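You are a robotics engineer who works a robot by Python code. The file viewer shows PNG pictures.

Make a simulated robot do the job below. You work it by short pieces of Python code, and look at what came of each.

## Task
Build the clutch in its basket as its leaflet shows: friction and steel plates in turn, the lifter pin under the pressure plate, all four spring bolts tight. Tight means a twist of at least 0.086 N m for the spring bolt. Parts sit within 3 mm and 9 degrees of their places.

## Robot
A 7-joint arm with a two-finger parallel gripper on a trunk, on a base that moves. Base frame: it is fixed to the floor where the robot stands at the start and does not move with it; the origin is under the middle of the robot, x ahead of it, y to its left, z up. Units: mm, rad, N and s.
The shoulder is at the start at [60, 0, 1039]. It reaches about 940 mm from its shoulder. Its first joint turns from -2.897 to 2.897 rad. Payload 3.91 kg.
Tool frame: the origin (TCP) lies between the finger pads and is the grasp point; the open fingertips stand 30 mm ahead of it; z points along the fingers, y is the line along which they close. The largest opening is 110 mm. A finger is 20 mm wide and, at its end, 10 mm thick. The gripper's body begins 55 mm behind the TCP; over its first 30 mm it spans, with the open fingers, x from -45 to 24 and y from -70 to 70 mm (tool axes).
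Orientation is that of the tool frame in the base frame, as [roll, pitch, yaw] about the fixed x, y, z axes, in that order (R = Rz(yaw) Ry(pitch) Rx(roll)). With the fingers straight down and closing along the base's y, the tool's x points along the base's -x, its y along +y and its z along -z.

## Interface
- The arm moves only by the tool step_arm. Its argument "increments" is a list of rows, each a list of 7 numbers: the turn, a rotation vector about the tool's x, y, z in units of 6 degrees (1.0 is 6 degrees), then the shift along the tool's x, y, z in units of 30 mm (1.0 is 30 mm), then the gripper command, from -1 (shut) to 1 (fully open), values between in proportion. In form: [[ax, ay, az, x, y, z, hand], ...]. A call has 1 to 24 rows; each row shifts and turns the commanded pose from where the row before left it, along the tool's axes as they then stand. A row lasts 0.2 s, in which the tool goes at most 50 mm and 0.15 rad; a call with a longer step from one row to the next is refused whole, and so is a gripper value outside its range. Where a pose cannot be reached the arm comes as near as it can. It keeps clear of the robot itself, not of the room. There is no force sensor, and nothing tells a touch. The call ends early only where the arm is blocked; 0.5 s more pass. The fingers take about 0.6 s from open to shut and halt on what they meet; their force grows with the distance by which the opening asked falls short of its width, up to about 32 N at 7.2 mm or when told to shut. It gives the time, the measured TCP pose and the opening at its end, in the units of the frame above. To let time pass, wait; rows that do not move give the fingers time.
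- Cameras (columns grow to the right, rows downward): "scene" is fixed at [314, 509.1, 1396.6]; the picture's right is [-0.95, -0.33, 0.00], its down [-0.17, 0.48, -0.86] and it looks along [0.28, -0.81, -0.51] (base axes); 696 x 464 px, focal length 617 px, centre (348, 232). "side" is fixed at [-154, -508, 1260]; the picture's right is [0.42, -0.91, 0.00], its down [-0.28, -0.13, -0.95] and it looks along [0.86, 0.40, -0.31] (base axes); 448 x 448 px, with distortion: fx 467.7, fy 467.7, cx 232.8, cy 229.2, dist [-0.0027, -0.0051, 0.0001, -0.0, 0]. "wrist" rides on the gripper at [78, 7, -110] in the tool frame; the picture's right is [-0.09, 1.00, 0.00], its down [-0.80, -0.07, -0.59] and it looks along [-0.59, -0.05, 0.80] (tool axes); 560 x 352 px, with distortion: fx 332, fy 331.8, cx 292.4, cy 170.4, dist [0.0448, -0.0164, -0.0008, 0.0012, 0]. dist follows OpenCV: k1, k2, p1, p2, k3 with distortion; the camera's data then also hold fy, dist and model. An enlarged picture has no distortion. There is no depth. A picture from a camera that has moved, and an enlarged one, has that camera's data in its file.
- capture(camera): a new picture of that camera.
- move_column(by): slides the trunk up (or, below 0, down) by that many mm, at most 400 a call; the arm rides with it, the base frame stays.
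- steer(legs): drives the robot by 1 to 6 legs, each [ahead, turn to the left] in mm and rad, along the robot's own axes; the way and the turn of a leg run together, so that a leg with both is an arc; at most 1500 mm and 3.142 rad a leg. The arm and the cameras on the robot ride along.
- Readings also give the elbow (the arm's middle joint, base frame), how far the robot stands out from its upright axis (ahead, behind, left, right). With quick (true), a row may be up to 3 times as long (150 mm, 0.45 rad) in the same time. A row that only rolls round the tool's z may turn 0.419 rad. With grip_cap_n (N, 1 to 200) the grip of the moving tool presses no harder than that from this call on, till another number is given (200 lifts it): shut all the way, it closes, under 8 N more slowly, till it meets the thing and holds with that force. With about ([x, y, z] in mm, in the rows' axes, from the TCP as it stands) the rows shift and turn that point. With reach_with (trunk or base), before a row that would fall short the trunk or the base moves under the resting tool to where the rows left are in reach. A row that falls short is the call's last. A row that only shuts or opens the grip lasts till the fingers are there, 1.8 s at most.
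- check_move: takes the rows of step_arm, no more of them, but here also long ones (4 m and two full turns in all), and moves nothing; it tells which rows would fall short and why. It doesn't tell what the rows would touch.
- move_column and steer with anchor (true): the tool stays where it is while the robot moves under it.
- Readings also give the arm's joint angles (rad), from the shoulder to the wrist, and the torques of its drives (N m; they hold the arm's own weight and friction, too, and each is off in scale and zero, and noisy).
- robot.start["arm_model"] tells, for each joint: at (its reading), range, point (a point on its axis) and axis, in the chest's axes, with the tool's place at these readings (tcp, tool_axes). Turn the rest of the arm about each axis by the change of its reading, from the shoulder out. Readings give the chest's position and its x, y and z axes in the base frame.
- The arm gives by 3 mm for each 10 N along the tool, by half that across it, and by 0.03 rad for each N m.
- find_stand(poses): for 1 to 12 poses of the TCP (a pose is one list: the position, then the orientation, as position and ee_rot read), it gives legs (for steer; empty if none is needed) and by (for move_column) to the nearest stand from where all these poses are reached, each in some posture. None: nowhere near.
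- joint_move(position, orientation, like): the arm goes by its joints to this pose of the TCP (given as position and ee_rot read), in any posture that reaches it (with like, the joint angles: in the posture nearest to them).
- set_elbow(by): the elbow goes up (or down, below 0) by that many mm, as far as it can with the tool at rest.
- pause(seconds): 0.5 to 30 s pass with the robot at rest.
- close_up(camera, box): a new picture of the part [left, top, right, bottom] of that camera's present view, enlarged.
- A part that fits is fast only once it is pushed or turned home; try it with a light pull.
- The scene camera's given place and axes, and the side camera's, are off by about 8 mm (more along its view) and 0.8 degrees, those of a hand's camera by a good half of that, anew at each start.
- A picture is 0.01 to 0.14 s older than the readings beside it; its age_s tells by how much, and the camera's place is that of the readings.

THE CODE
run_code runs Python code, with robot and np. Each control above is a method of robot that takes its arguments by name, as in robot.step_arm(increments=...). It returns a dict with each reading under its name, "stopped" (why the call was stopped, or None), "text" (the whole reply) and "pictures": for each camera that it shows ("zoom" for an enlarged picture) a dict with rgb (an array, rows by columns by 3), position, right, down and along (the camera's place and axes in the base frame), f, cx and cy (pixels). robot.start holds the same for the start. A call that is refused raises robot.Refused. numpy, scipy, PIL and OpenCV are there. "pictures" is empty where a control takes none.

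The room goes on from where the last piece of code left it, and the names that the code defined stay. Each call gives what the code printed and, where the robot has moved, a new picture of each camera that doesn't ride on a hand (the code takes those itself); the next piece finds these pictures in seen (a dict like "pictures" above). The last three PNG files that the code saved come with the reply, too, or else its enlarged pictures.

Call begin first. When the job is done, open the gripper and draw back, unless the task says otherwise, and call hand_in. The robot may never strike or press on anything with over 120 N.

Request:
begin()

```text
The code runs in /workdir/runs/start0.
time_s: 0.0
position: [201.2, -275.1, 1120.6]
ee_rot: [-3.141, 0.001, 3.14]
grip_width: 110.3
joint angles: [0.052, -0.304, -0.85, 2.126, -0.241, 1.229, -0.798]
joint torques: [-0.18, -0.17, 2.47, -6.89, 0.01, 0.03, -0.01]
elbow: [-29.4, -24.2, 1410.1]
trunk travel left (down, up): [-484.0, 126.0]
robot x, y, heading: [-0.3, 1.6, -0.004]
stands out: [256.0, 250.0, 258.0, 345.0]
chest position: [1.0, 0.4, 1039.8]
chest axes: [[1.0, 0.0, 0.0], [0.0, 1.0, 0.0], [0.0, 0.0, 1.0]]
at 0 s; pictures: scene, side
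```

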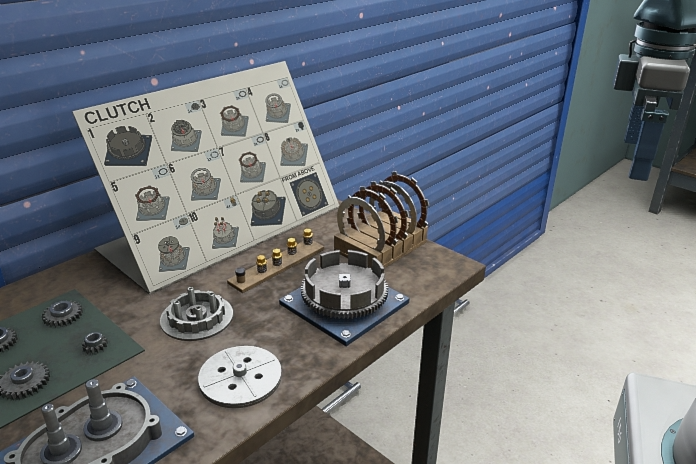

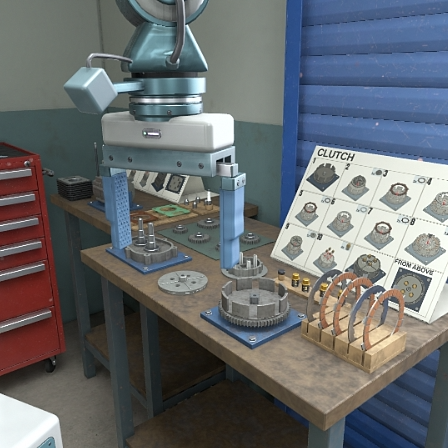

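```python
from PIL import Image
import cv2, json
print(robot.start.keys())
print(robot.start['arm_model'])
print(robot.start['text'])
def save(p,name):
    Image.fromarray(p['rgb'] if isinstance(p,dict) else p).save(name)
r=robot.close_up(camera='scene',box=[70,55,340,295]); z=r['pictures']['zoom']; print({k:v for k,v in z.items() if k!='rgb'}, z['rgb'].shape); save(z,'a.png')
r=robot.close_up(camera='scene',box=[150,160,440,410]); save(r['pictures']['zoom'],'b.png')
r=robot.capture(camera='wrist'); save(r['pictures']['wrist'],'c.png'); print({k:v for k,v in r['pictures']['wrist'].items() if k!='rgb'})
```

```text
dict_keys(['stopped', 'text', 'time_s', 'position', 'ee_rot', 'grip_width', 'joint angles', 'joint torques', 'elbow', 'trunk travel left (down, up)', 'robot x, y, heading', 'stands out', 'chest position', 'chest axes', 'pictures', 'arm_model'])
{'at': [0.05253, -0.30386, -0.85015, 2.12599, -0.24086, 1.22906, -0.79727], 'range': [[-2.86234, 2.86234], [-1.46608, 2.05949], [-2.56563, 2.56563], [0.03491, 2.56563], [-2.86234, 2.86234], [-2.00713, 2.00713], [-3.00197, 3.00197]], 'point': [[60.0, 0.0, -159.9], [60.0, 0.0, 0.1], [26.0, 1.8, 108.8], [-31.2, -23.6, 370.1], [44.7, -114.2, 367.2], [201.4, -274.6, 287.4], [201.3, -274.6, 217.4]], 'axis': [[0.0, 0.0, -1.0], [0.0525, 0.9986, 0.0], [-0.2987, 0.0157, 0.9542], [0.7506, 0.6214, 0.2247], [0.6583, -0.674, -0.3352], [0.7154, 0.6987, 0.0], [0.0, 0.0001, -1.0]], 'slides': [False, False, False, False, False, False, False], 'tcp': [201.3, -274.6, 82.4], 'tool_axes': [[-1.0, -0.0001, 0.0], [-0.0001, 1.0, 0.0001], [0.0, 0.0001, -1.0]]}
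time_s: 0.0
position: [201.2, -275.1, 1120.6]
ee_rot: [-3.141, 0.001, 3.14]
grip_width: 110.3
joint angles: [0.052, -0.304, -0.85, 2.126, -0.241, 1.229, -0.798]
joint torques: [-0.18, -0.17, 2.47, -6.89, 0.01, 0.03, -0.01]
elbow: [-29.4, -24.2, 1410.1]
trunk travel left (down, up): [-484.0, 126.0]
robot x, y, heading: [-0.3, 1.6, -0.004]
stands out: [256.0, 250.0, 258.0, 345.0]
chest position: [1.0, 0.4, 1039.8]
chest axes: [[1.0, 0.0, 0.0], [0.0, 1.0, 0.0], [0.0, 0.0, 1.0]]
{'position': array([ 314. ,  509.1, 1396.6]), 'right': array([-0.9456, -0.3252,  0.    ]), 'down': array([-0.1665,  0.4842, -0.8589]), 'along': array([ 0.2793, -0.8122, -0.5121]), 'f': 1192.9, 'cx': 624.5, 'cy': 342.2, 'age_s': 0.081} (464, 696, 3)
{'position': array([ 123.9, -267.6, 1230.4]), 'right': array([8.93e-02, 9.96e-01, 7.00e-04]), 'down': array([ 0.8005, -0.0722,  0.595 ]), 'along': array([ 0.5927, -0.0526, -0.8037]), 'f': 332.0, 'cx': 292.4, 'cy': 170.4, 'fy': 331.8, 'dist': array([ 0.0448, -0.0164, -0.0008,  0.0012,  0.    ]), 'model': 'radial', 'age_s': 0.077}
at 0 s; pictures: a.png, b.png, c.png
```

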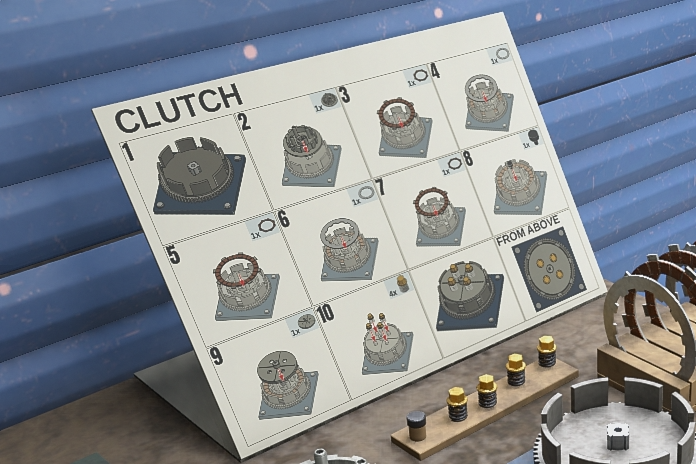

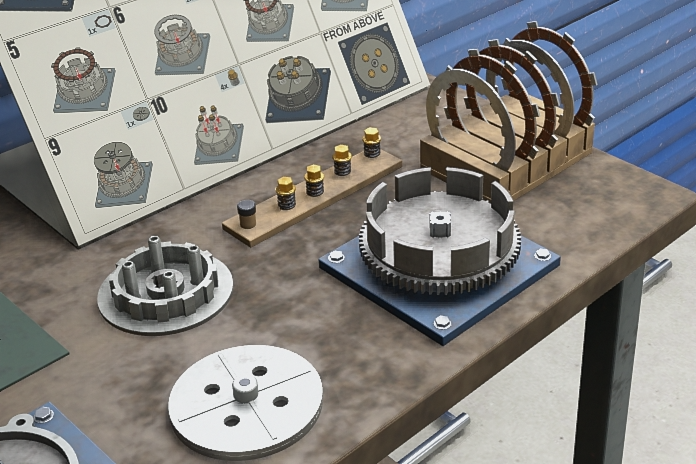

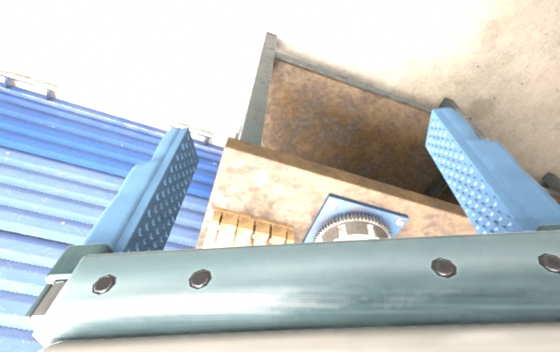

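```python
def zoom(cam,box,name=None):
    r=robot.close_up(camera=cam,box=list(box)); z=r['pictures']['zoom']
    if name: save(z,name)
    return z
zoom('scene',[95,85,215,175],'a.png')
zoom('scene',[200,70,320,165],'b.png')
zoom('scene',[115,150,235,240],'c.png')
```

```text
at 0 s; pictures: a.png, b.png, c.png
```

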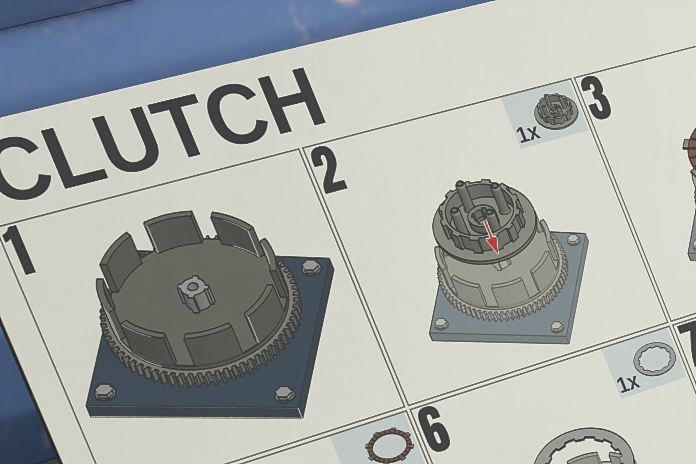

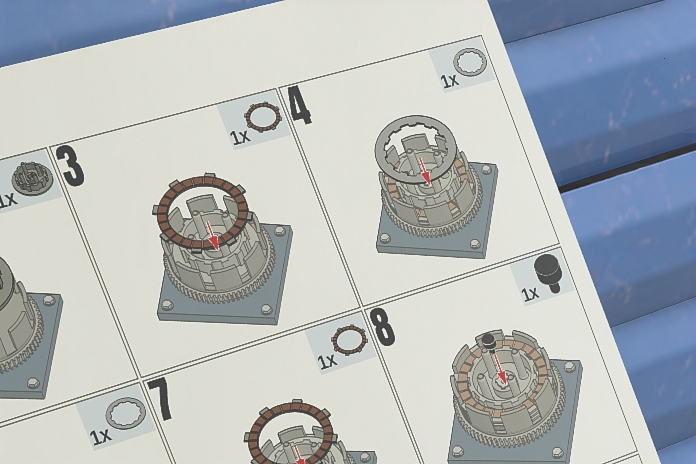

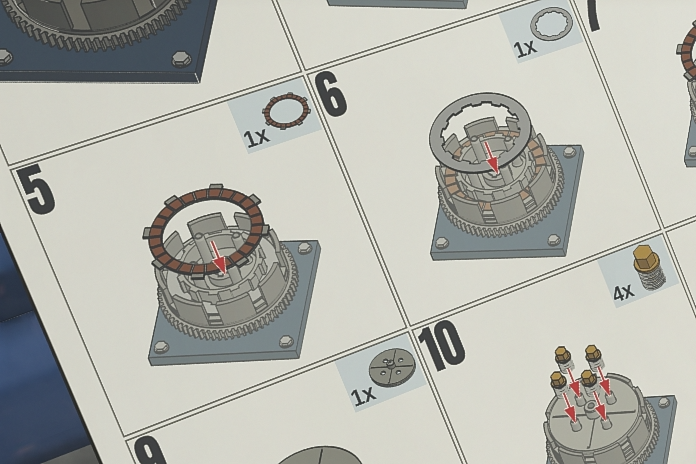

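```python
zoom('scene',[215,115,335,200],'a.png')
zoom('scene',[140,200,260,285],'b.png')
zoom('scene',[230,160,340,240],'c.png')
```

```text
at 0 s; pictures: a.png, b.png, c.png
```

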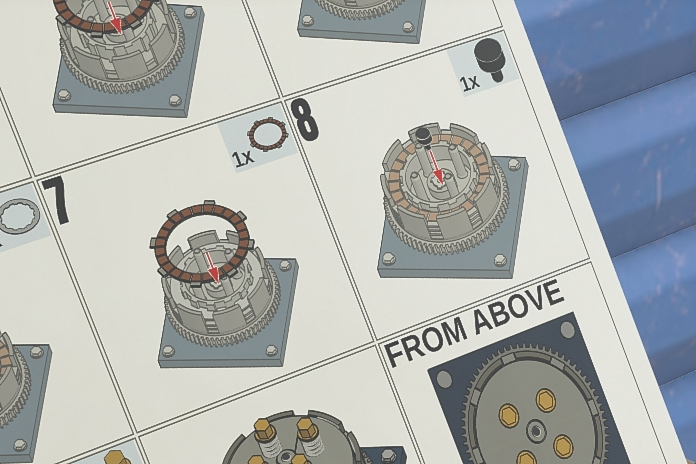

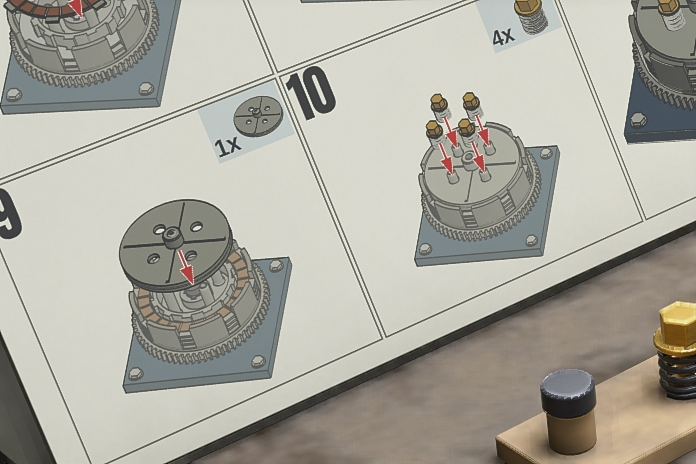

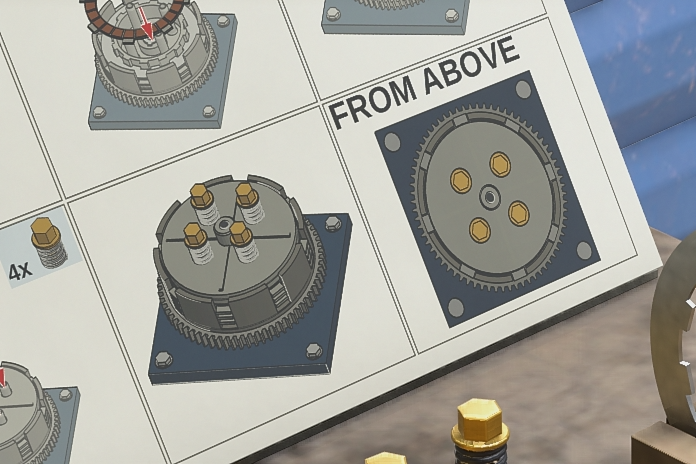

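```python
zoom('scene',[320,165,440,270],'a.png')
zoom('scene',[270,235,420,350],'b.png')
zoom('scene',[150,275,270,355],'c.png')
```

```text
at 0 s; pictures: a.png, b.png, c.png
```

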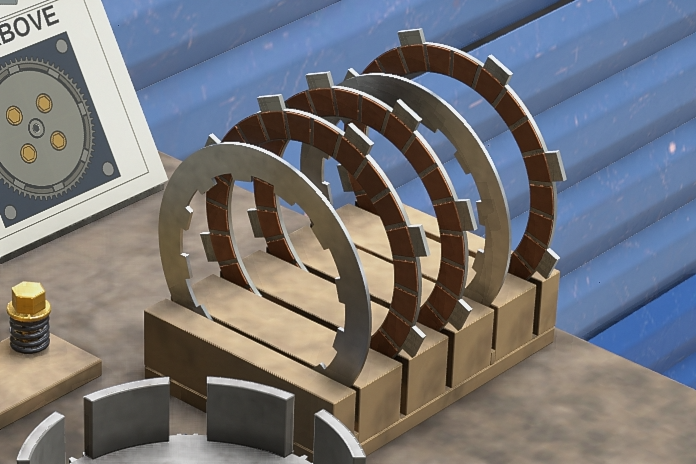

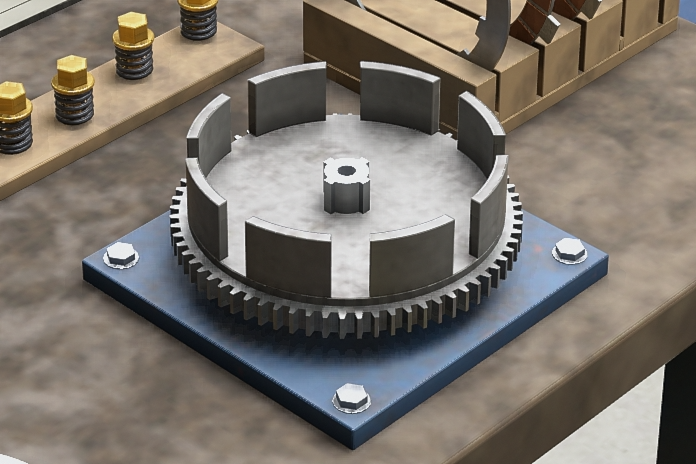

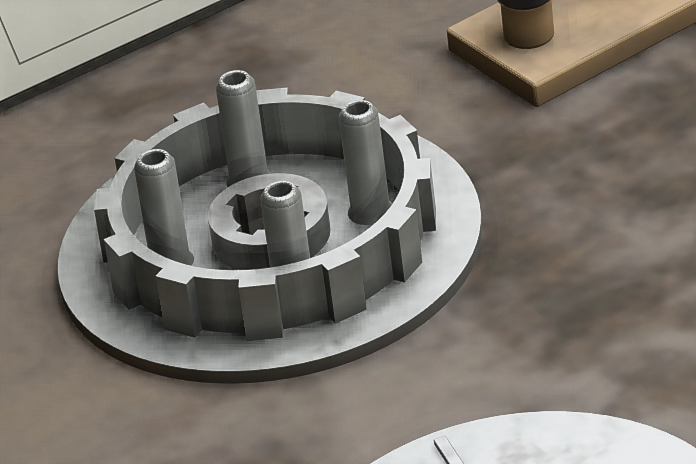

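```python
zoom('scene',[220,220,330,295],'a.png')
zoom('side',[290,255,420,385],'b.png')
zoom('side',[150,230,310,360],'c.png')
```

```text
at 0 s; pictures: a.png, b.png, c.png
```

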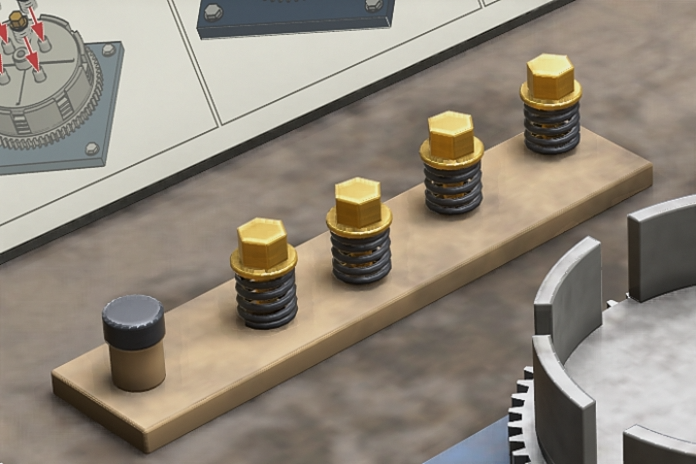

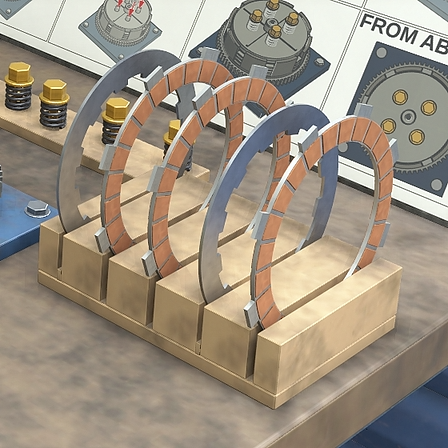

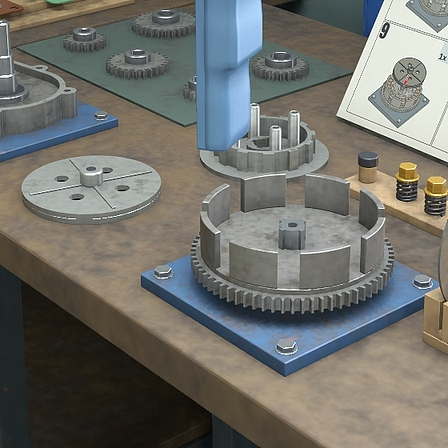

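```python
from scipy.spatial.transform import Rotation as Rot
from scipy.optimize import least_squares
def camR(p): return np.array([p['right'],p['down'],p['along']],float)
def ray(p,u,v):
    fy=p.get('fy',p['f'])
    if p.get('dist') is not None and np.any(p['dist']):
        K=np.array([[p['f'],0,p['cx']],[0,fy,p['cy']],[0,0,1.]])
        xy=cv2.undistortPoints(np.array([[[u,v]]],float),K,np.array(p['dist'],float))[0,0]
    else: xy=np.array([(u-p['cx'])/p['f'],(v-p['cy'])/fy])
    d=camR(p).T@np.array([xy[0],xy[1],1.]); return np.array(p['position'],float),d/np.linalg.norm(d)
def proj(p,X):
    X=np.atleast_2d(np.array(X,float)); c=(X-p['position'])@camR(p).T
    x=c[:,0]/c[:,2]; y=c[:,1]/c[:,2]; fy=p.get('fy',p['f'])
    if p.get('dist') is not None:
        k1,k2,p1,p2,k3=p['dist']; r2=x*x+y*y; s=1+k1*r2+k2*r2*r2+k3*r2**3
        x,y=x*s+2*p1*x*y+p2*(r2+2*x*x), y*s+p1*(r2+2*y*y)+2*p2*x*y
    return np.stack([p['f']*x+p['cx'],fy*y+p['cy']],1)
def onz(p,u,v,z):
    o,d=ray(p,u,v); return o+d*(z-o[2])/d[2]
def tri(obs):
    A=np.zeros((3,3));b=np.zeros(3);rs=[ray(*o) for o in obs]
    for o,d in rs:
        M=np.eye(3)-np.outer(d,d);A+=M;b+=M@o
    X=np.linalg.solve(A,b)
    return X,[round(float(np.linalg.norm(np.cross(X-o,d))),2) for o,d in rs]
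np.set_printoptions(precision=2,suppress=True,linewidth=160)
zb=zoom('scene',[270,235,420,350]); sb=zoom('side',[150,230,310,360]); zh=zoom('scene',[150,275,270,355]); zp=zoom('scene',[220,220,330,295]); zr=zoom('scene',[320,165,440,270]); sr=zoom('side',[290,255,420,385])
print('shaft top',tri([(zb,346,170),(sb,292,225)]))
print('bolt front',tri([(zb,351,394),(sb,162,271)]))
print('bolt right',tri([(zb,570,246),(sb,287,344)]))
print('pin top',tri([(zp,134,309),(sb,368,156)]))
print('bolt1 top',tri([(zp,262,231),(sb,407,166)]))
print('bolt2 top',tri([(zp,358,189),(sb,436,180)]))
print('base corner front',tri([(zb,353,431),(sb,141,273)]),tri([(zb,353,449),(sb,141,286)]))
print('base corner right',tri([(zb,607,256),(sb,285,363)]),tri([(zb,607,274),(sb,285,376)]))
z2=zoom('scene',[150,160,440,410])
print('press',tri([(z2,245,383),(sb,92,169)]))
print('rack',tri([(zr,557,271),(sr,280,343)]),tri([(zr,555,340),(sr,276,408)]))
S0=robot.start['pictures']['scene']; D0=robot.start['pictures']['side']
print('table corner',tri([(S0,485,264),(D0,327,416)]))
```

```text
shaft top (array([ 569.23, -209.61,  869.54]), [6.01, 6.01])
bolt front (array([ 538.91, -128.49,  833.32]), [4.68, 4.68])
bolt right (array([ 489.93, -239.85,  831.86]), [5.67, 5.67])
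pin top (array([ 741.3 , -202.44,  849.88]), [6.69, 6.69])
bolt1 top (array([ 722.89, -239.63,  855.18]), [7.14, 7.14])
bolt2 top (array([ 707.82, -266.77,  854.99]), [7.15, 7.15])
base corner front (array([ 533.77, -114.46,  830.41]), [5.52, 5.52]) (array([ 533.6 , -114.78,  821.3 ]), [4.87, 4.87])
base corner right (array([ 476.43, -244.19,  827.39]), [5.74, 5.74]) (array([ 476.07, -244.44,  818.72]), [5.75, 5.75])
press (array([643.71, -10.86, 843.3 ]), [5.7, 5.7])
rack (array([ 492.48, -434.61,  849.58]), [7.36, 7.36]) (array([ 491.63, -435.79,  816.58]), [7.55, 7.55])
table corner (array([ 380.39, -398.62,  812.03]), [3.74, 3.74])
at 0 s; pictures: 021_zoom.png, 022_zoom.png, 023_zoom.png
```

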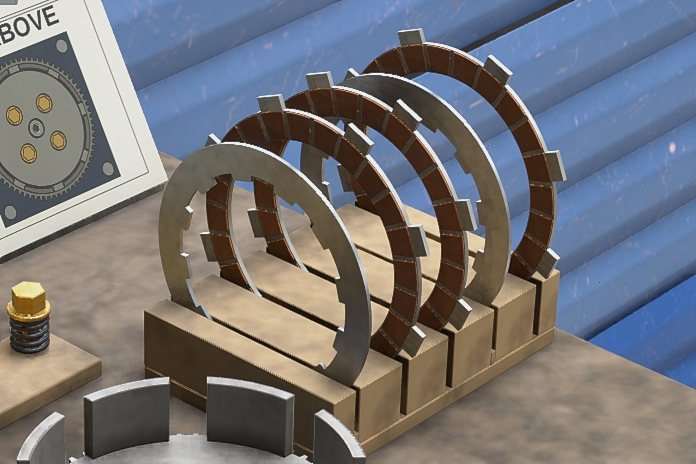

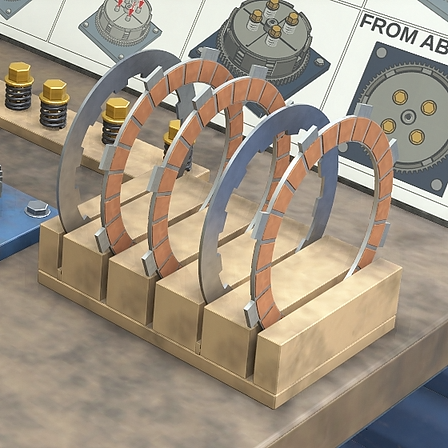

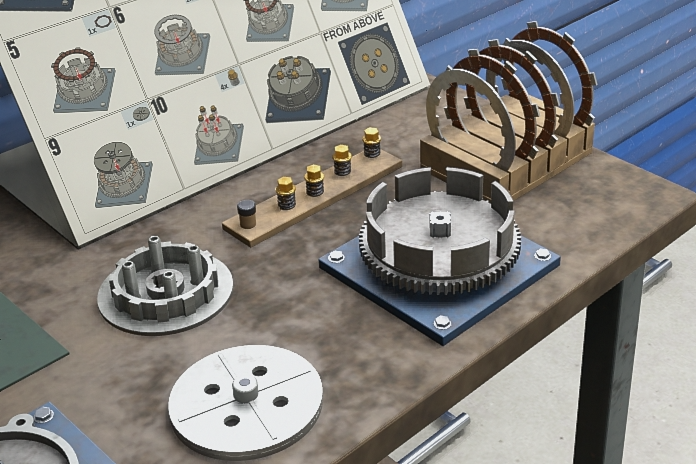

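```python
import time
LAST={'r':robot.start}
def upd(r):
    if 'position' in r: LAST['r']=r
    return r
def pose(r=None):
    r=r or LAST['r']
    return np.array(r['position'],float),Rot.from_euler('xyz',r['ee_rot']).as_matrix()
def show(r=None):
    r=r or LAST['r']
    print('t',r['time_s'],'pos',r['position'],'rot',r['ee_rot'],'grip',r['grip_width'],'stopped',r.get('stopped')); print('  q',r['joint angles'],'tau',r['joint torques'],'elbow',r['elbow'],'base',r['robot x, y, heading'],'chest',r['chest position'])
r=upd(robot.steer(legs=[[0,-0.415],[140,0]])); print(r['text'])
r=robot.capture(camera='wrist'); print(r.keys()); print(r['text'])
```

```text
time_s: 2.8
position: [200.6, -390.2, 1122.3]
ee_rot: [3.141, 0.001, 2.725]
grip_width: 110.3
joint angles: [0.052, -0.304, -0.85, 2.126, -0.241, 1.229, -0.798]
joint torques: [-0.33, -0.24, 2.42, -6.62, 0.03, -0.01, -0.02]
elbow: [91.2, -65.9, 1410.4]
trunk travel left (down, up): [-484.0, 126.0]
robot x, y, heading: [127.0, -58.1, -0.417]
stands out: [257.0, 255.0, 258.0, 345.0]
chest position: [129.0, -57.7, 1039.1]
chest axes: [[0.9139, -0.406, -0.0002], [0.406, 0.9139, 0.0], [0.0001, -0.0001, 1.0]]
dict_keys(['stopped', 'text', 'taken', 'pictures'])
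taken
at 3 s; pictures: scene, side
```

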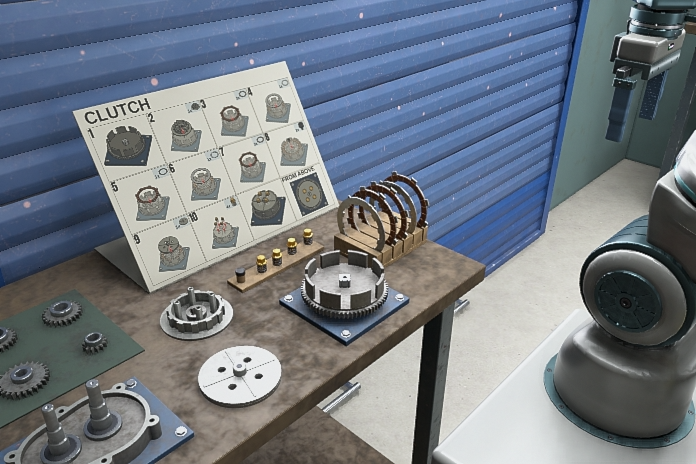

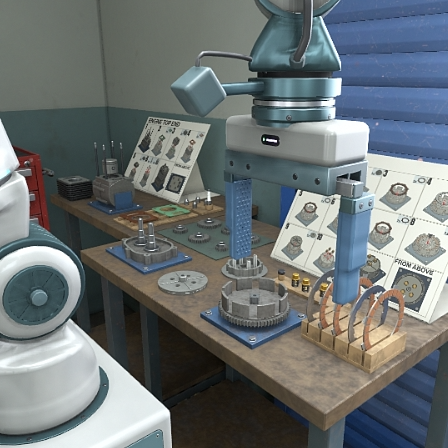

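```python
z=zoom('side',[210,150,380,320],'a.png'); z=zoom('scene',[570,40,696,150],'b.png')
G={'hand':1.0}
def w2h(w): return float(np.clip(w/55.-1,-1,1))
def rows_between(p0,R0,p1,R1,hand,step=30.,astep=0.12,n=None):
    rv=Rot.from_matrix(R0.T@R1).as_rotvec(); d=np.array(p1)-p0
    if n is None: n=max(1,int(np.ceil(np.linalg.norm(d)/step)),int(np.ceil(np.linalg.norm(rv)/astep)))
    rows=[];R=R0.copy()
    for i in range(n):
        rows.append([*(rv/n/np.radians(6)),*(R.T@d/n/30.),hand]); R=R@Rot.from_rotvec(rv/n).as_matrix()
    return [[float(x) for x in r] for r in rows]
# test the meaning of rows: zero row, then small moves
for inc in ([0,0,0,0,0,0,1],[0,0,0,0,0,0,1],[0,0,0,-1/30,0,0,1],[0,0,0,-1/30,0,0,1],[0,0,0,-1,0,0,1],[0,0,1,-1,0,0,1],[0,0,-1,0,0,0,1]):
    p0,R0=pose(); r=upd(robot.step_arm(increments=[inc])); p1,R1=pose()
    print(inc, r['position'], r['ee_rot'], R0.T@(p1-p0), r['time_s'])
print(r['text'])
```

```text
[0, 0, 0, 0, 0, 0, 1] [200.5, -390.1, 1122.3] [3.141, 0.001, 2.725] [ 0.13  0.05 -0.  ] 3.1
[0, 0, 0, 0, 0, 0, 1] [200.4, -390.1, 1122.3] [3.141, 0.001, 2.725] [ 0.09 -0.04 -0.  ] 3.4
[0, 0, 0, -0.03333333333333333, 0, 0, 1] [201.5, -391.1, 1122.6] [3.141, 0.001, 2.725] [-1.41 -0.47 -0.3 ] 4.1
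[0, 0, 0, -0.03333333333333333, 0, 0, 1] [201.7, -390.4, 1122.0] [3.141, 0.0, 2.724] [0.1  0.72 0.6 ] 4.6
[0, 0, 0, -1, 0, 0, 1] [229.9, -402.1, 1121.6] [-3.141, 0.002, 2.724] [-30.52   0.74   0.4 ] 5.3
[0, 0, 1, -1, 0, 0, 1] [256.4, -417.3, 1121.3] [3.141, 0.0, 2.616] [-30.39  -3.15   0.36] 6.2
[0, 0, -1, 0, 0, 0, 1] [255.9, -416.9, 1121.4] [3.141, 0.004, 2.723] [ 0.63  0.1  -0.1 ] 6.7
time_s: 6.7
position: [255.9, -416.9, 1121.4]
ee_rot: [3.141, 0.004, 2.723]
grip_width: 110.3
joint angles: [-0.005, -0.147, -0.855, 2.04, -0.115, 1.199, -0.801]
joint torques: [-0.77, -2.81, 1.08, -6.71, 0.04, 0.01, -0.01]
elbow: [142.2, -97.6, 1418.3]
joints allow a turn about the tool's z of: [3.84, -3.316]
trunk travel left (down, up): [-484.0, 126.0]
robot x, y, heading: [127.0, -58.2, -0.417]
stands out: [317.0, 255.0, 258.0, 346.0]
chest position: [128.9, -57.0, 1038.9]
chest axes: [[0.9138, -0.4062, 0.0002], [0.4062, 0.9138, 0.0], [-0.0002, 0.0001, 1.0]]
at 7 s; pictures: scene, side, a.png, b.png
```

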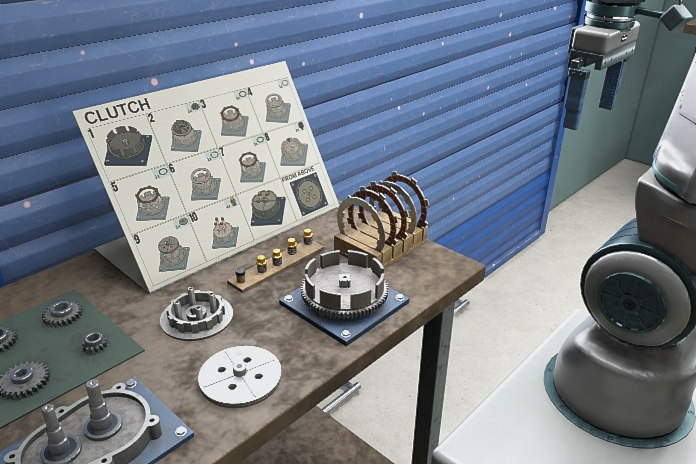

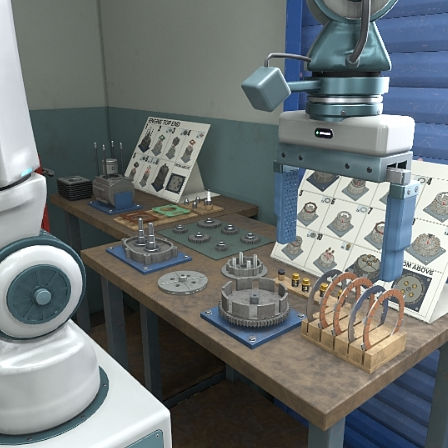

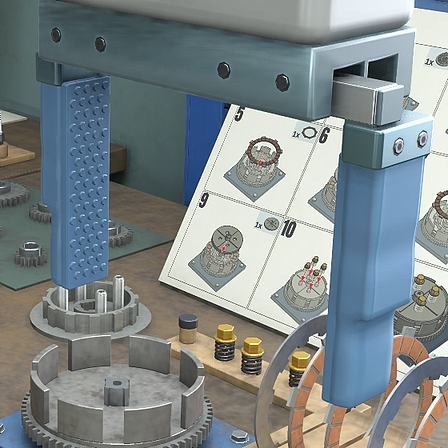

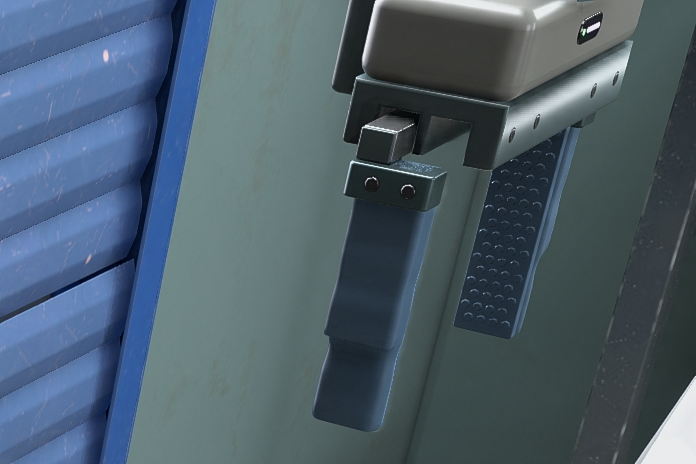

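```python
TH=np.radians(-23.8)
def Rdown(yaw): # tool down; yaw = heading of tool's -x (direction in which the wrist camera looks)
    return Rot.from_euler('z',yaw).as_matrix()@np.diag([-1.,1,-1])
for inc in ([0,0,1.4,-1.5,0,0,1],[0,0,-1.4,0,1.5,0,1],[0,0,1.4,0,1.5,0,1],[0,0,-1.4,-1.5,0,0,1]):
    p0,R0=pose(); r=upd(robot.step_arm(increments=[inc])); p1,R1=pose()
    print(inc, r['position'], r['ee_rot'], R0.T@(p1-p0), R1.T@(p1-p0), r['time_s'])
```

```text
[0, 0, 1.4, -1.5, 0, 0, 1] [297.9, -433.3, 1121.1] [3.139, -0.001, 2.578] [-45.04   2.09   0.48] [-44.27   8.57   0.28] 7.5
[0, 0, -1.4, 0, 1.5, 0, 1] [322.6, -394.7, 1119.5] [3.142, -0.001, 2.725] [-0.26 45.82  1.72] [-6.97 45.29  1.57] 8.1
[0, 0, 1.4, 0, 1.5, 0, 1] [341.0, -354.7, 1121.0] [-3.141, 0.001, 2.578] [-0.64 44.02 -1.52] [ 5.81 43.64 -1.53] 8.8
[0, 0, -1.4, -1.5, 0, 0, 1] [376.8, -379.9, 1121.0] [3.14, -0.001, 2.724] [-43.73  -2.18   0.05] [-42.94  -8.52  -0.06] 9.5
at 10 s; pictures: scene, side
```

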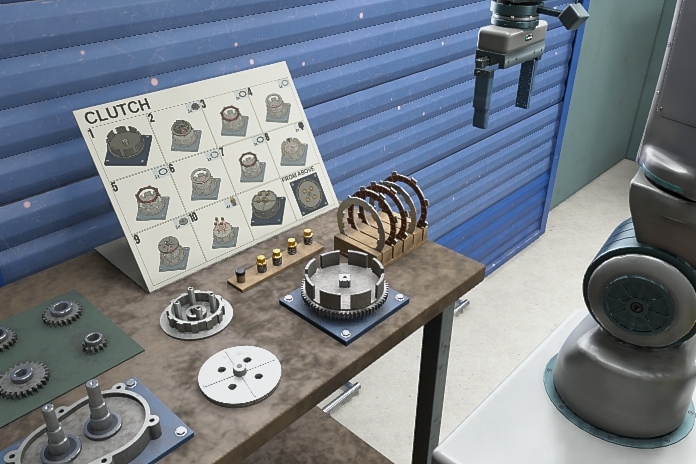

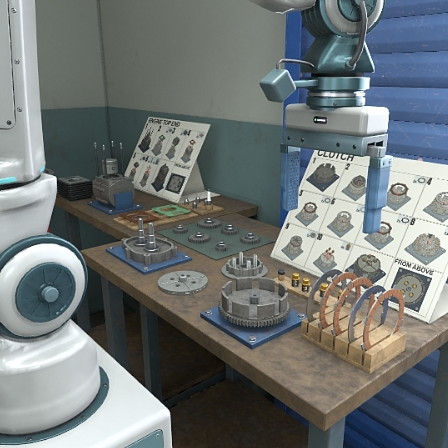

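```python
CMD={}
def sync():
    CMD['p'],CMD['R']=pose()
sync()
def apply_rows(p,R,rows):
    p=p.copy();R=R.copy()
    for r in rows:
        p=p+R@np.array(r[3:6])*30; R=R@Rot.from_rotvec(np.array(r[:3])*np.radians(6)).as_matrix()
    return p,R
def err():
    p,R=pose(); return p-CMD['p'], np.degrees(Rot.from_matrix(R@CMD['R'].T).as_rotvec())
def send(rows,verbose=True,**kw):
    for i in range(0,len(rows),24):
        ch=rows[i:i+24]
        r=upd(robot.step_arm(increments=ch,**kw))
        CMD['p'],CMD['R']=apply_rows(CMD['p'],CMD['R'],ch)
        if r['stopped']:
            print('STOPPED',r['stopped']); print(r['text']); sync(); raise RuntimeError('stopped')
    if verbose:
        e,a=err(); print('at',np.array(r['position']),'err',e,a,'grip',r['grip_width'],'tau',r['joint torques'])
    return r
def go(p=None,R=None,w=None,step=30.,astep=0.12,n=None,verbose=True,**kw):
    if w is not None: G['hand']=w2h(w)
    p=CMD['p'] if p is None else np.array(p,float); R=CMD['R'] if R is None else R
    return send(rows_between(CMD['p'],CMD['R'],p,R,G['hand'],step,astep,n),verbose,**kw)
def rel(d,**kw): return go(CMD['p']+np.array(d,float),**kw)
def chk(p,R):
    rv=Rot.from_matrix(CMD['R'].T@R).as_rotvec()
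    return robot.check_move(increments=rows_between(CMD['p'],CMD['R'],p,R,G['hand'],n=12))['text']
def wr(name=None):
    p=robot.capture(camera='wrist')['pictures']['wrist']; p['tcp']=pose(); p['cmd']=(CMD['p'].copy(),CMD['R'].copy())
    if name: save(p,name)
    return p
N=np.array([np.cos(TH),np.sin(TH),0]);U=np.array([-np.sin(TH),np.cos(TH),0]);Z=np.array([0,0,1.])
def T(n,u,z): return n*N+u*U+z*Z
def toT(p): p=np.array(p); return np.array([p@N,p@U,p[2]])
go(T(600,38,1050),Rdown(TH))
w=wr('a.png')
go(T(600,38,960))
w=wr('b.png')
show()
```

```text
at [ 566.2 -206.2 1050.6] err [1.89 1.16 0.6 ] [-0.15 -0.12 -0.18] grip 110.3 tau [0.02, -10.79, -0.25, -6.35, 0.12, 0.03, -0.02]
at [ 564.9 -208.   961. ] err [ 0.59 -0.64  1.  ] [ 0.01 -0.07 -0.18] grip 110.3 tau [-0.23, -12.18, -0.35, -5.61, 0.07, -0.05, -0.05]
t 13.0 pos [564.9, -208.0, 961.0] rot [3.141, 0.001, 2.723] grip 110.3 stopped None
  q [-0.405, 0.278, -0.349, 2.124, 0.138, 0.759, -0.031] tau [-0.23, -12.18, -0.35, -5.61, 0.07, -0.05, -0.05] elbow [320.2, -94.8, 1396.0] base [127.0, -58.1, -0.417] chest [127.9, -57.4, 1039.0]
at 13 s; pictures: scene, side, a.png, b.png
```

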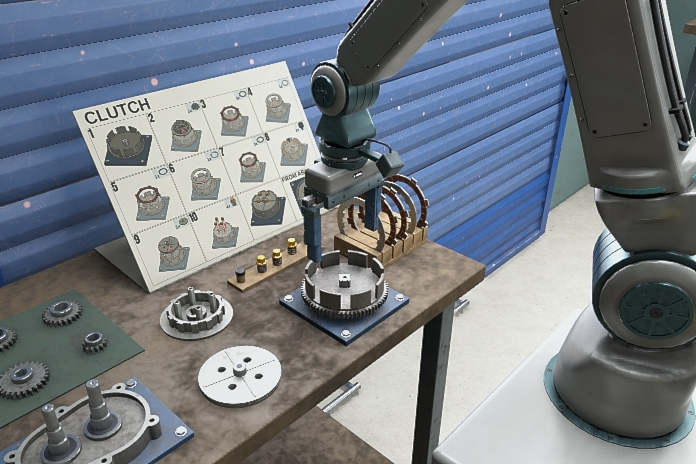

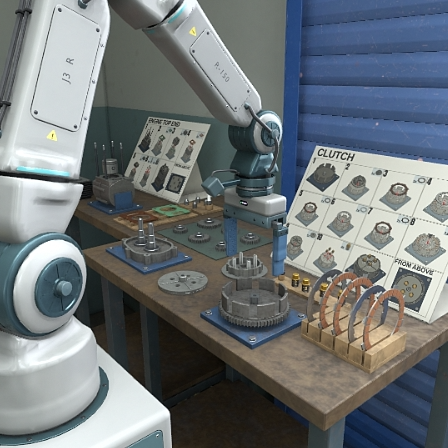

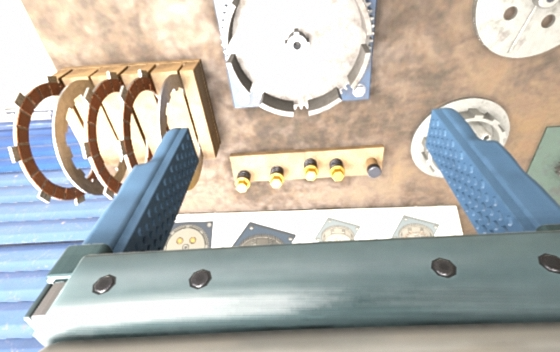

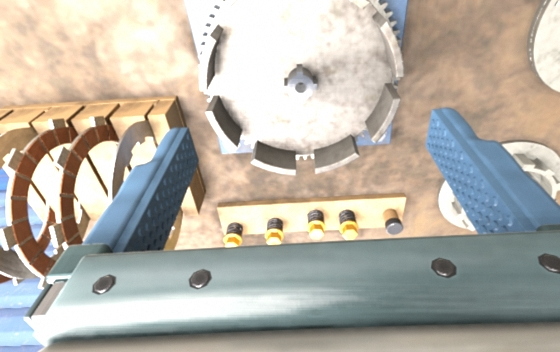

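```python
def wz(box,name=None):
    z=zoom('wrist',box,name); z['tcp']=pose(); z['cmd']=(CMD['p'].copy(),CMD['R'].copy()); return z
t0=time.time()
z=wz([180,0,420,180],'a.png'); print({k:v for k,v in z.items() if k!='rgb'},z['rgb'].shape,time.time()-t0)
z=wz([260,50,340,110],'b.png'); print({k:v for k,v in z.items() if k!='rgb'},z['rgb'].shape)
z=wz([0,0,280,176],'c.png'); print({k:v for k,v in z.items() if k!='rgb'},z['rgb'].shape)
p,R=pose(); print(R.T@(z['position']-p), camR(z)@R)
p,R=w['tcp']; print(R.T@(w['position']-p), camR(w)@R)
import os; print(os.cpu_count())
```

```text
{'position': array([ 497.6, -168.7, 1071.8]), 'right': array([0.49, 0.87, 0.  ]), 'down': array([ 0.7 , -0.39,  0.59]), 'along': array([ 0.52, -0.29, -0.8 ]), 'f': 652.4, 'cx': 265.5, 'cy': 331.0, 'age_s': 0.094, 'tcp': (array([ 564.9, -208. ,  961. ]), array([[-0.91,  0.41,  0.  ],
       [ 0.41,  0.91,  0.  ],
       [-0.  ,  0.  , -1.  ]])), 'cmd': (array([ 564.31, -207.36,  960.  ]), array([[-0.91,  0.4 , -0.  ],
       [ 0.4 ,  0.91,  0.  ],
       [ 0.  ,  0.  , -1.  ]]))} (350, 560, 3) 1.563845157623291
{'position': array([ 497.6, -168.7, 1071.8]), 'right': array([0.49, 0.87, 0.  ]), 'down': array([ 0.7 , -0.39,  0.59]), 'along': array([ 0.52, -0.29, -0.8 ]), 'f': 1955.3, 'cx': 235.4, 'cy': 704.8, 'age_s': 0.094, 'tcp': (array([ 564.9, -208. ,  961. ]), array([[-0.91,  0.41,  0.  ],
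       [ 0.41,  0.91,  0.  ],
       [-0.  ,  0.  , -1.  ]])), 'cmd': (array([ 564.31, -207.36,  960.  ]), array([[-0.91,  0.4 , -0.  ],
       [ 0.4 ,  0.91,  0.  ],
       [ 0.  ,  0.  , -1.  ]]))} (350, 560, 3)
{'position': array([ 497.6, -168.7, 1071.8]), 'right': array([0.49, 0.87, 0.  ]), 'down': array([ 0.7 , -0.39,  0.59]), 'along': array([ 0.52, -0.29, -0.8 ]), 'f': 667.1, 'cx': 580.1, 'cy': 338.5, 'age_s': 0.094, 'tcp': (array([ 564.9, -208. ,  961. ]), array([[-0.91,  0.41,  0.  ],
       [ 0.41,  0.91,  0.  ],
       [-0.  ,  0.  , -1.  ]])), 'cmd': (array([ 564.31, -207.36,  960.  ]), array([[-0.91,  0.4 , -0.  ],
       [ 0.4 ,  0.91,  0.  ],
       [ 0.  ,  0.  , -1.  ]]))} (350, 560, 3)
[  77.35    8.62 -110.87] [[-0.09  1.   -0.  ]
 [-0.8  -0.07 -0.59]
 [-0.59 -0.05  0.8 ]]
[  77.35    8.62 -110.87] [[-0.09  1.   -0.  ]
 [-0.8  -0.07 -0.59]
 [-0.59 -0.05  0.8 ]]
2
at 13 s; pictures: a.png, b.png, c.png
```

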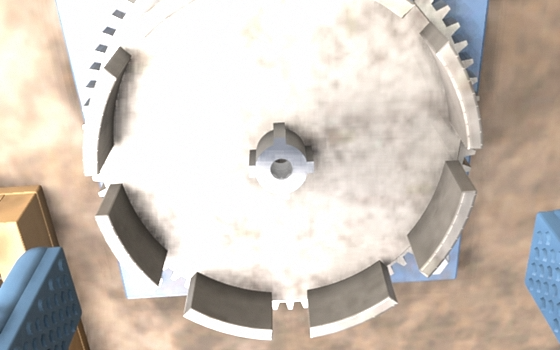

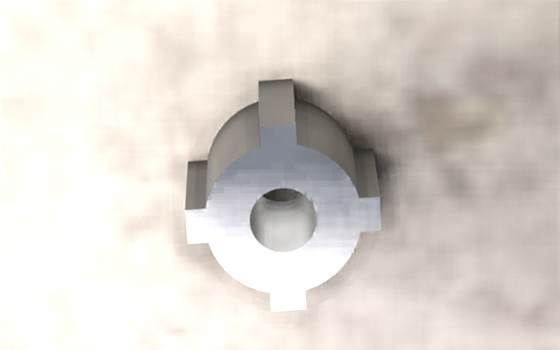

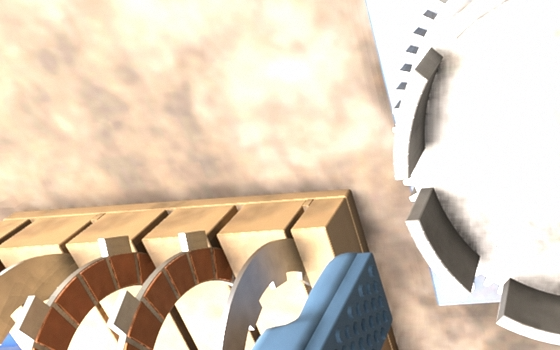

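```python
def mosaic(boxes=None,f=660.,x0=-0.88,x1=0.80,y0=-0.52,y1=0.26):
    boxes=boxes or [[0,0,290,181],[270,0,560,181],[0,80,290,261],[270,80,560,261]]
    W=int((x1-x0)*f);H=int((y1-y0)*f); cx=-x0*f; cy=-y0*f
    acc=np.zeros((H,W,3),np.float32);ws=np.zeros((H,W),np.float32)
    for b in boxes:
        z=wz(b); s=f/z['f']; M=np.array([[s,0,cx-s*z['cx']],[0,s,cy-s*z['cy']]])
        h,w_=z['rgb'].shape[:2]
        wt=np.minimum.outer(np.minimum(np.arange(h)+1,h-np.arange(h)),np.minimum(np.arange(w_)+1,w_-np.arange(w_))).astype(np.float32)**3
        im=cv2.warpAffine(z['rgb'].astype(np.float32),M,(W,H),flags=cv2.INTER_CUBIC,borderMode=cv2.BORDER_REPLICATE); wt=cv2.warpAffine(wt,M,(W,H))
        acc+=im*wt[...,None];ws+=wt
    o=dict(z); o.update(rgb=np.clip(acc/np.maximum(ws,1e-6)[...,None],0,255).astype(np.uint8),f=f,cx=cx,cy=cy,valid=ws>0); return o
def Rview(yaw,tilt=0,side=0): # tilt>0 makes the camera look more straight down
    return Rdown(yaw)@Rot.from_euler('y',tilt).as_matrix()@Rot.from_euler('x',side).as_matrix()
CAL=[]
def calview(p,R):
    go(p,R,verbose=False); robot.pause(seconds=0.5); upd(robot.pause(seconds=0.5)); m=mosaic(); CAL.append(m)
    pp,RR=m['tcp']; print(len(CAL)-1,'err',*err(),'cam in tool(read)',RR.T@(m['position']-pp),'cam in tool(cmd)',CMD['R'].T@(m['position']-CMD['p']),LAST['r']['joint angles'])
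    return m
t0=time.time()
m=calview(T(600,38,990),Rview(TH,0.0)); save(m,'a.png')
m=calview(T(600,80,1000),Rview(TH,0.3)); save(m,'b.png')
m=calview(T(640,120,1000),Rview(TH+0.6,0.15))
m=calview(T(640,120,1000),Rview(TH+1.3,0.15)); save(m,'c.png')
print(time.time()-t0)
```

```text
0 err [2.59 0.26 0.7 ] [-0.15 -0.12 -0.18] cam in tool(read) [  79.77    7.42 -110.25] cam in tool(cmd) [  77.81    9.13 -110.7 ] [-0.421, 0.225, -0.356, 2.093, 0.106, 0.838, 0.002]
1 err [ 3.04  2.23 -0.  ] [-0.06  0.09 -0.21] cam in tool(read) [  77.91    6.95 -110.27] cam in tool(cmd) [  75.97   10.56 -110.9 ] [-0.431, 0.375, -0.309, 1.871, 0.157, 1.216, 0.049]
2 err [ 2.8   1.87 -0.7 ] [-0.22  0.08 -0.37] cam in tool(read) [  79.09    5.35 -110.52] cam in tool(cmd) [  75.67    7.51 -110.43] [-0.445, 0.398, -0.188, 1.799, 0.023, 1.094, -0.344]
3 err [ 2.9   2.17 -0.3 ] [-0.23 -0.   -0.27] cam in tool(read) [  77.45    8.63 -109.8 ] cam in tool(cmd) [  73.55    8.35 -110.25] [-0.386, 0.367, -0.066, 1.843, -0.12, 1.023, -0.906]
25.967878818511963
at 22 s; pictures: scene, side, a.png, b.png, c.png
```

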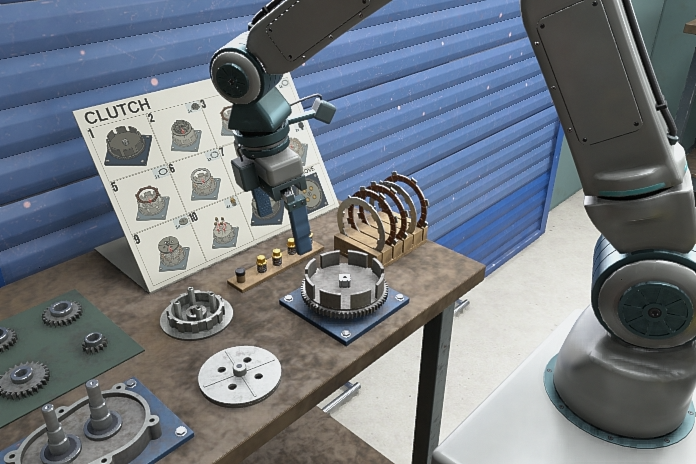

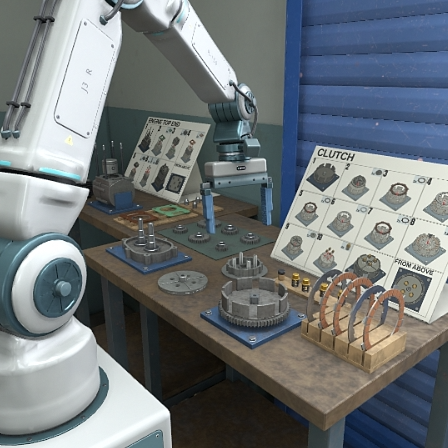

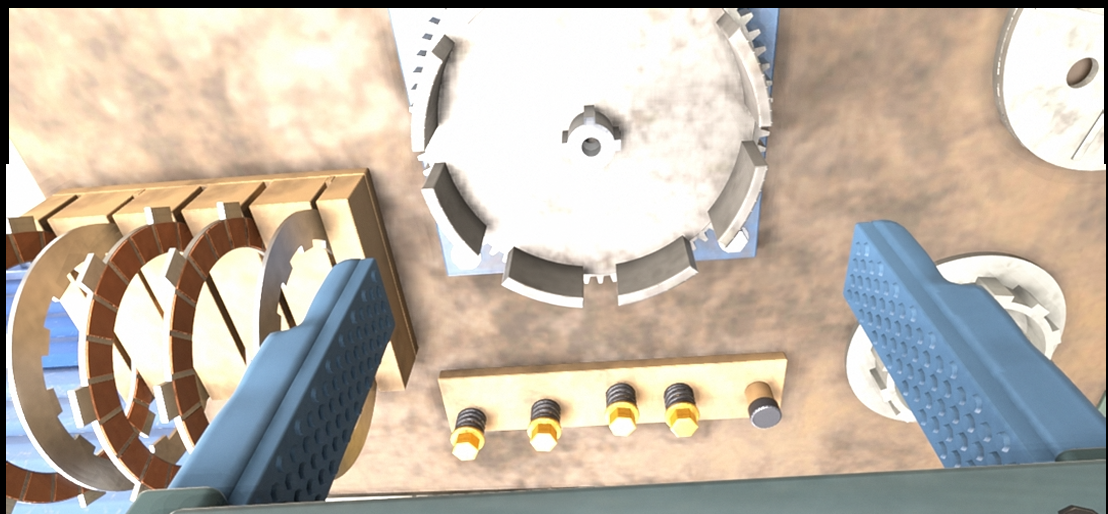

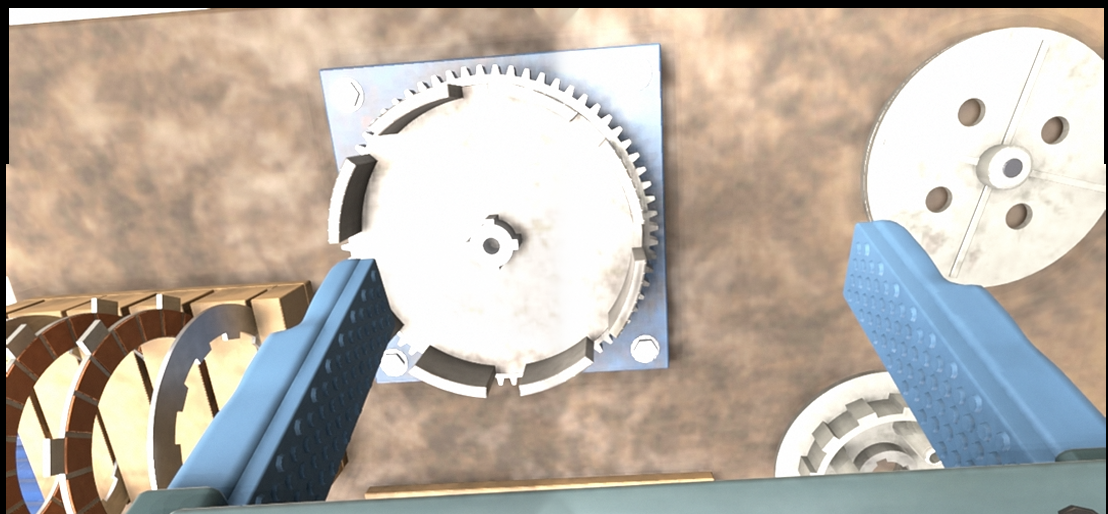

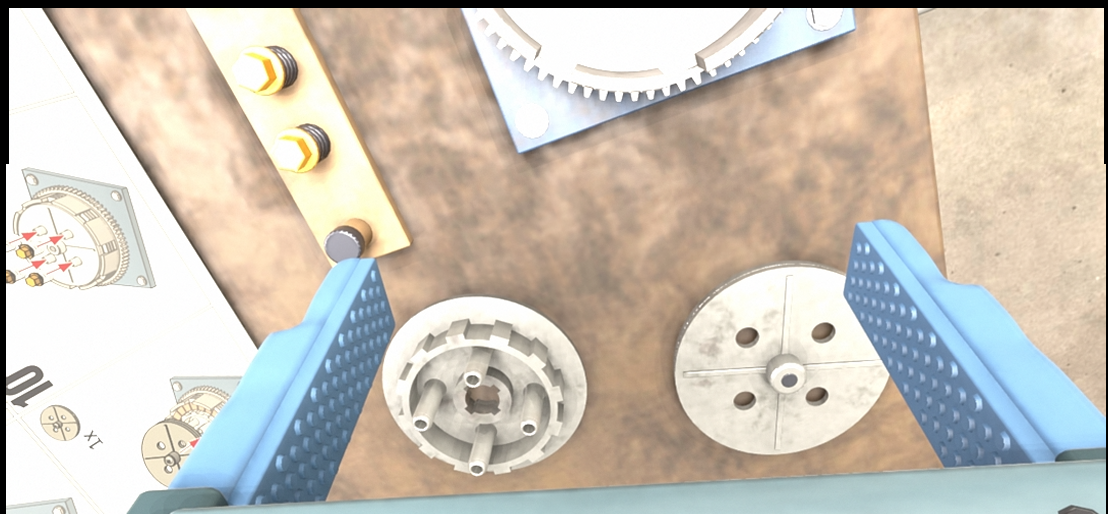

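```python
m=calview(T(640,190,960),Rview(TH+1.57,0.1))
m=calview(T(660,200,950),Rview(TH+0.8,0.3)); save(m,'a.png')
m=calview(T(670,190,960),Rview(TH,0.2,0.2))
m=calview(T(670,190,980),Rview(TH-0.8,0.1,-0.15))
m=calview(T(660,130,1000),Rview(TH-1.5,0.1)); save(m,'b.png')
m=calview(T(650,60,1040),Rview(TH-1.5,0.4))
m=calview(T(660,90,1030),Rview(TH-2.3,0.2)); save(m,'c.png')
m=calview(T(660,100,1060),Rview(TH-0.6,0.45))
m=calview(T(680,100,980),Rview(TH,0.0,-0.25))
m=calview(T(620,130,960),Rview(TH,-0.2,0.0))
```

```text
4 err [ 2.85  2.83 -1.  ] [-0.16 -0.22  0.03] cam in tool(read) [  77.18    7.18 -109.81] cam in tool(cmd) [  73.25    6.22 -109.23] [-0.431, 0.452, 0.031, 1.834, -0.136, 0.901, -1.025]
5 err [3.32 1.65 0.8 ] [ 0.01 -0.12 -0.11] cam in tool(read) [  78.53    6.15 -110.  ] cam in tool(cmd) [  75.44    6.59 -111.69] [-0.567, 0.639, -0.157, 1.569, -0.017, 1.218, -0.367]
6 err [3.8  0.93 0.3 ] [-0.13  0.06  0.08] cam in tool(read) [  79.85    7.35 -108.42] cam in tool(cmd) [  76.89    9.75 -109.75] [-0.658, 0.648, -0.332, 1.55, 0.086, 1.23, 0.302]
7 err [2.1  1.33 0.1 ] [ 0.05 -0.14 -0.2 ] cam in tool(read) [  77.85    7.24 -110.77] cam in tool(cmd) [  78.4     9.58 -110.43] [-0.668, 0.456, -0.435, 1.817, 0.459, 0.871, 0.796]
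8 err [ 3.37  2.6  -0.  ] [-0.07 -0.19 -0.15] cam in tool(read) [  78.25    6.44 -110.42] cam in tool(cmd) [  81.8     8.48 -110.08] [-0.747, 0.429, -0.637, 1.834, 0.422, 0.986, 1.412]
9 err [2.86 3.01 0.5 ] [-0.03 -0.08 -0.05] cam in tool(read) [  78.19    6.9  -109.16] cam in tool(cmd) [  81.88    8.41 -108.15] [-0.463, 0.337, -0.6, 1.873, 0.642, 1.157, 1.066]
10 err [1.61 2.09 0.5 ] [-0.09 -0.16 -0.21] cam in tool(read) [  79.42    6.78 -109.37] cam in tool(cmd) [  81.56    5.44 -109.58] [-0.831, 0.33, -0.819, 1.932, 0.494, 0.888, 2.059]
11 err [1.57 1.14 0.2 ] [-0.32  0.08 -0.3 ] cam in tool(read) [  78.66    7.25 -110.62] cam in tool(cmd) [  79.27    9.87 -110.41] [-0.414, 0.499, -0.438, 1.55, 0.442, 1.538, 0.482]
12 err [0.97 0.31 0.8 ] [-0.41 -0.01 -0.18] cam in tool(read) [  77.78    8.27 -110.19] cam in tool(cmd) [  77.4    10.02 -110.45] [-0.349, 0.429, -0.3, 1.841, 0.466, 0.922, -0.215]
13 err [2.16 1.75 1.2 ] [-0.08  0.04 -0.26] cam in tool(read) [  77.82    7.55 -109.66] cam in tool(cmd) [  76.3    10.61 -110.56] [-0.719, 0.297, -0.435, 2.126, 0.115, 0.557, 0.223]
at 50 s; pictures: scene, side, a.png, b.png, c.png
```

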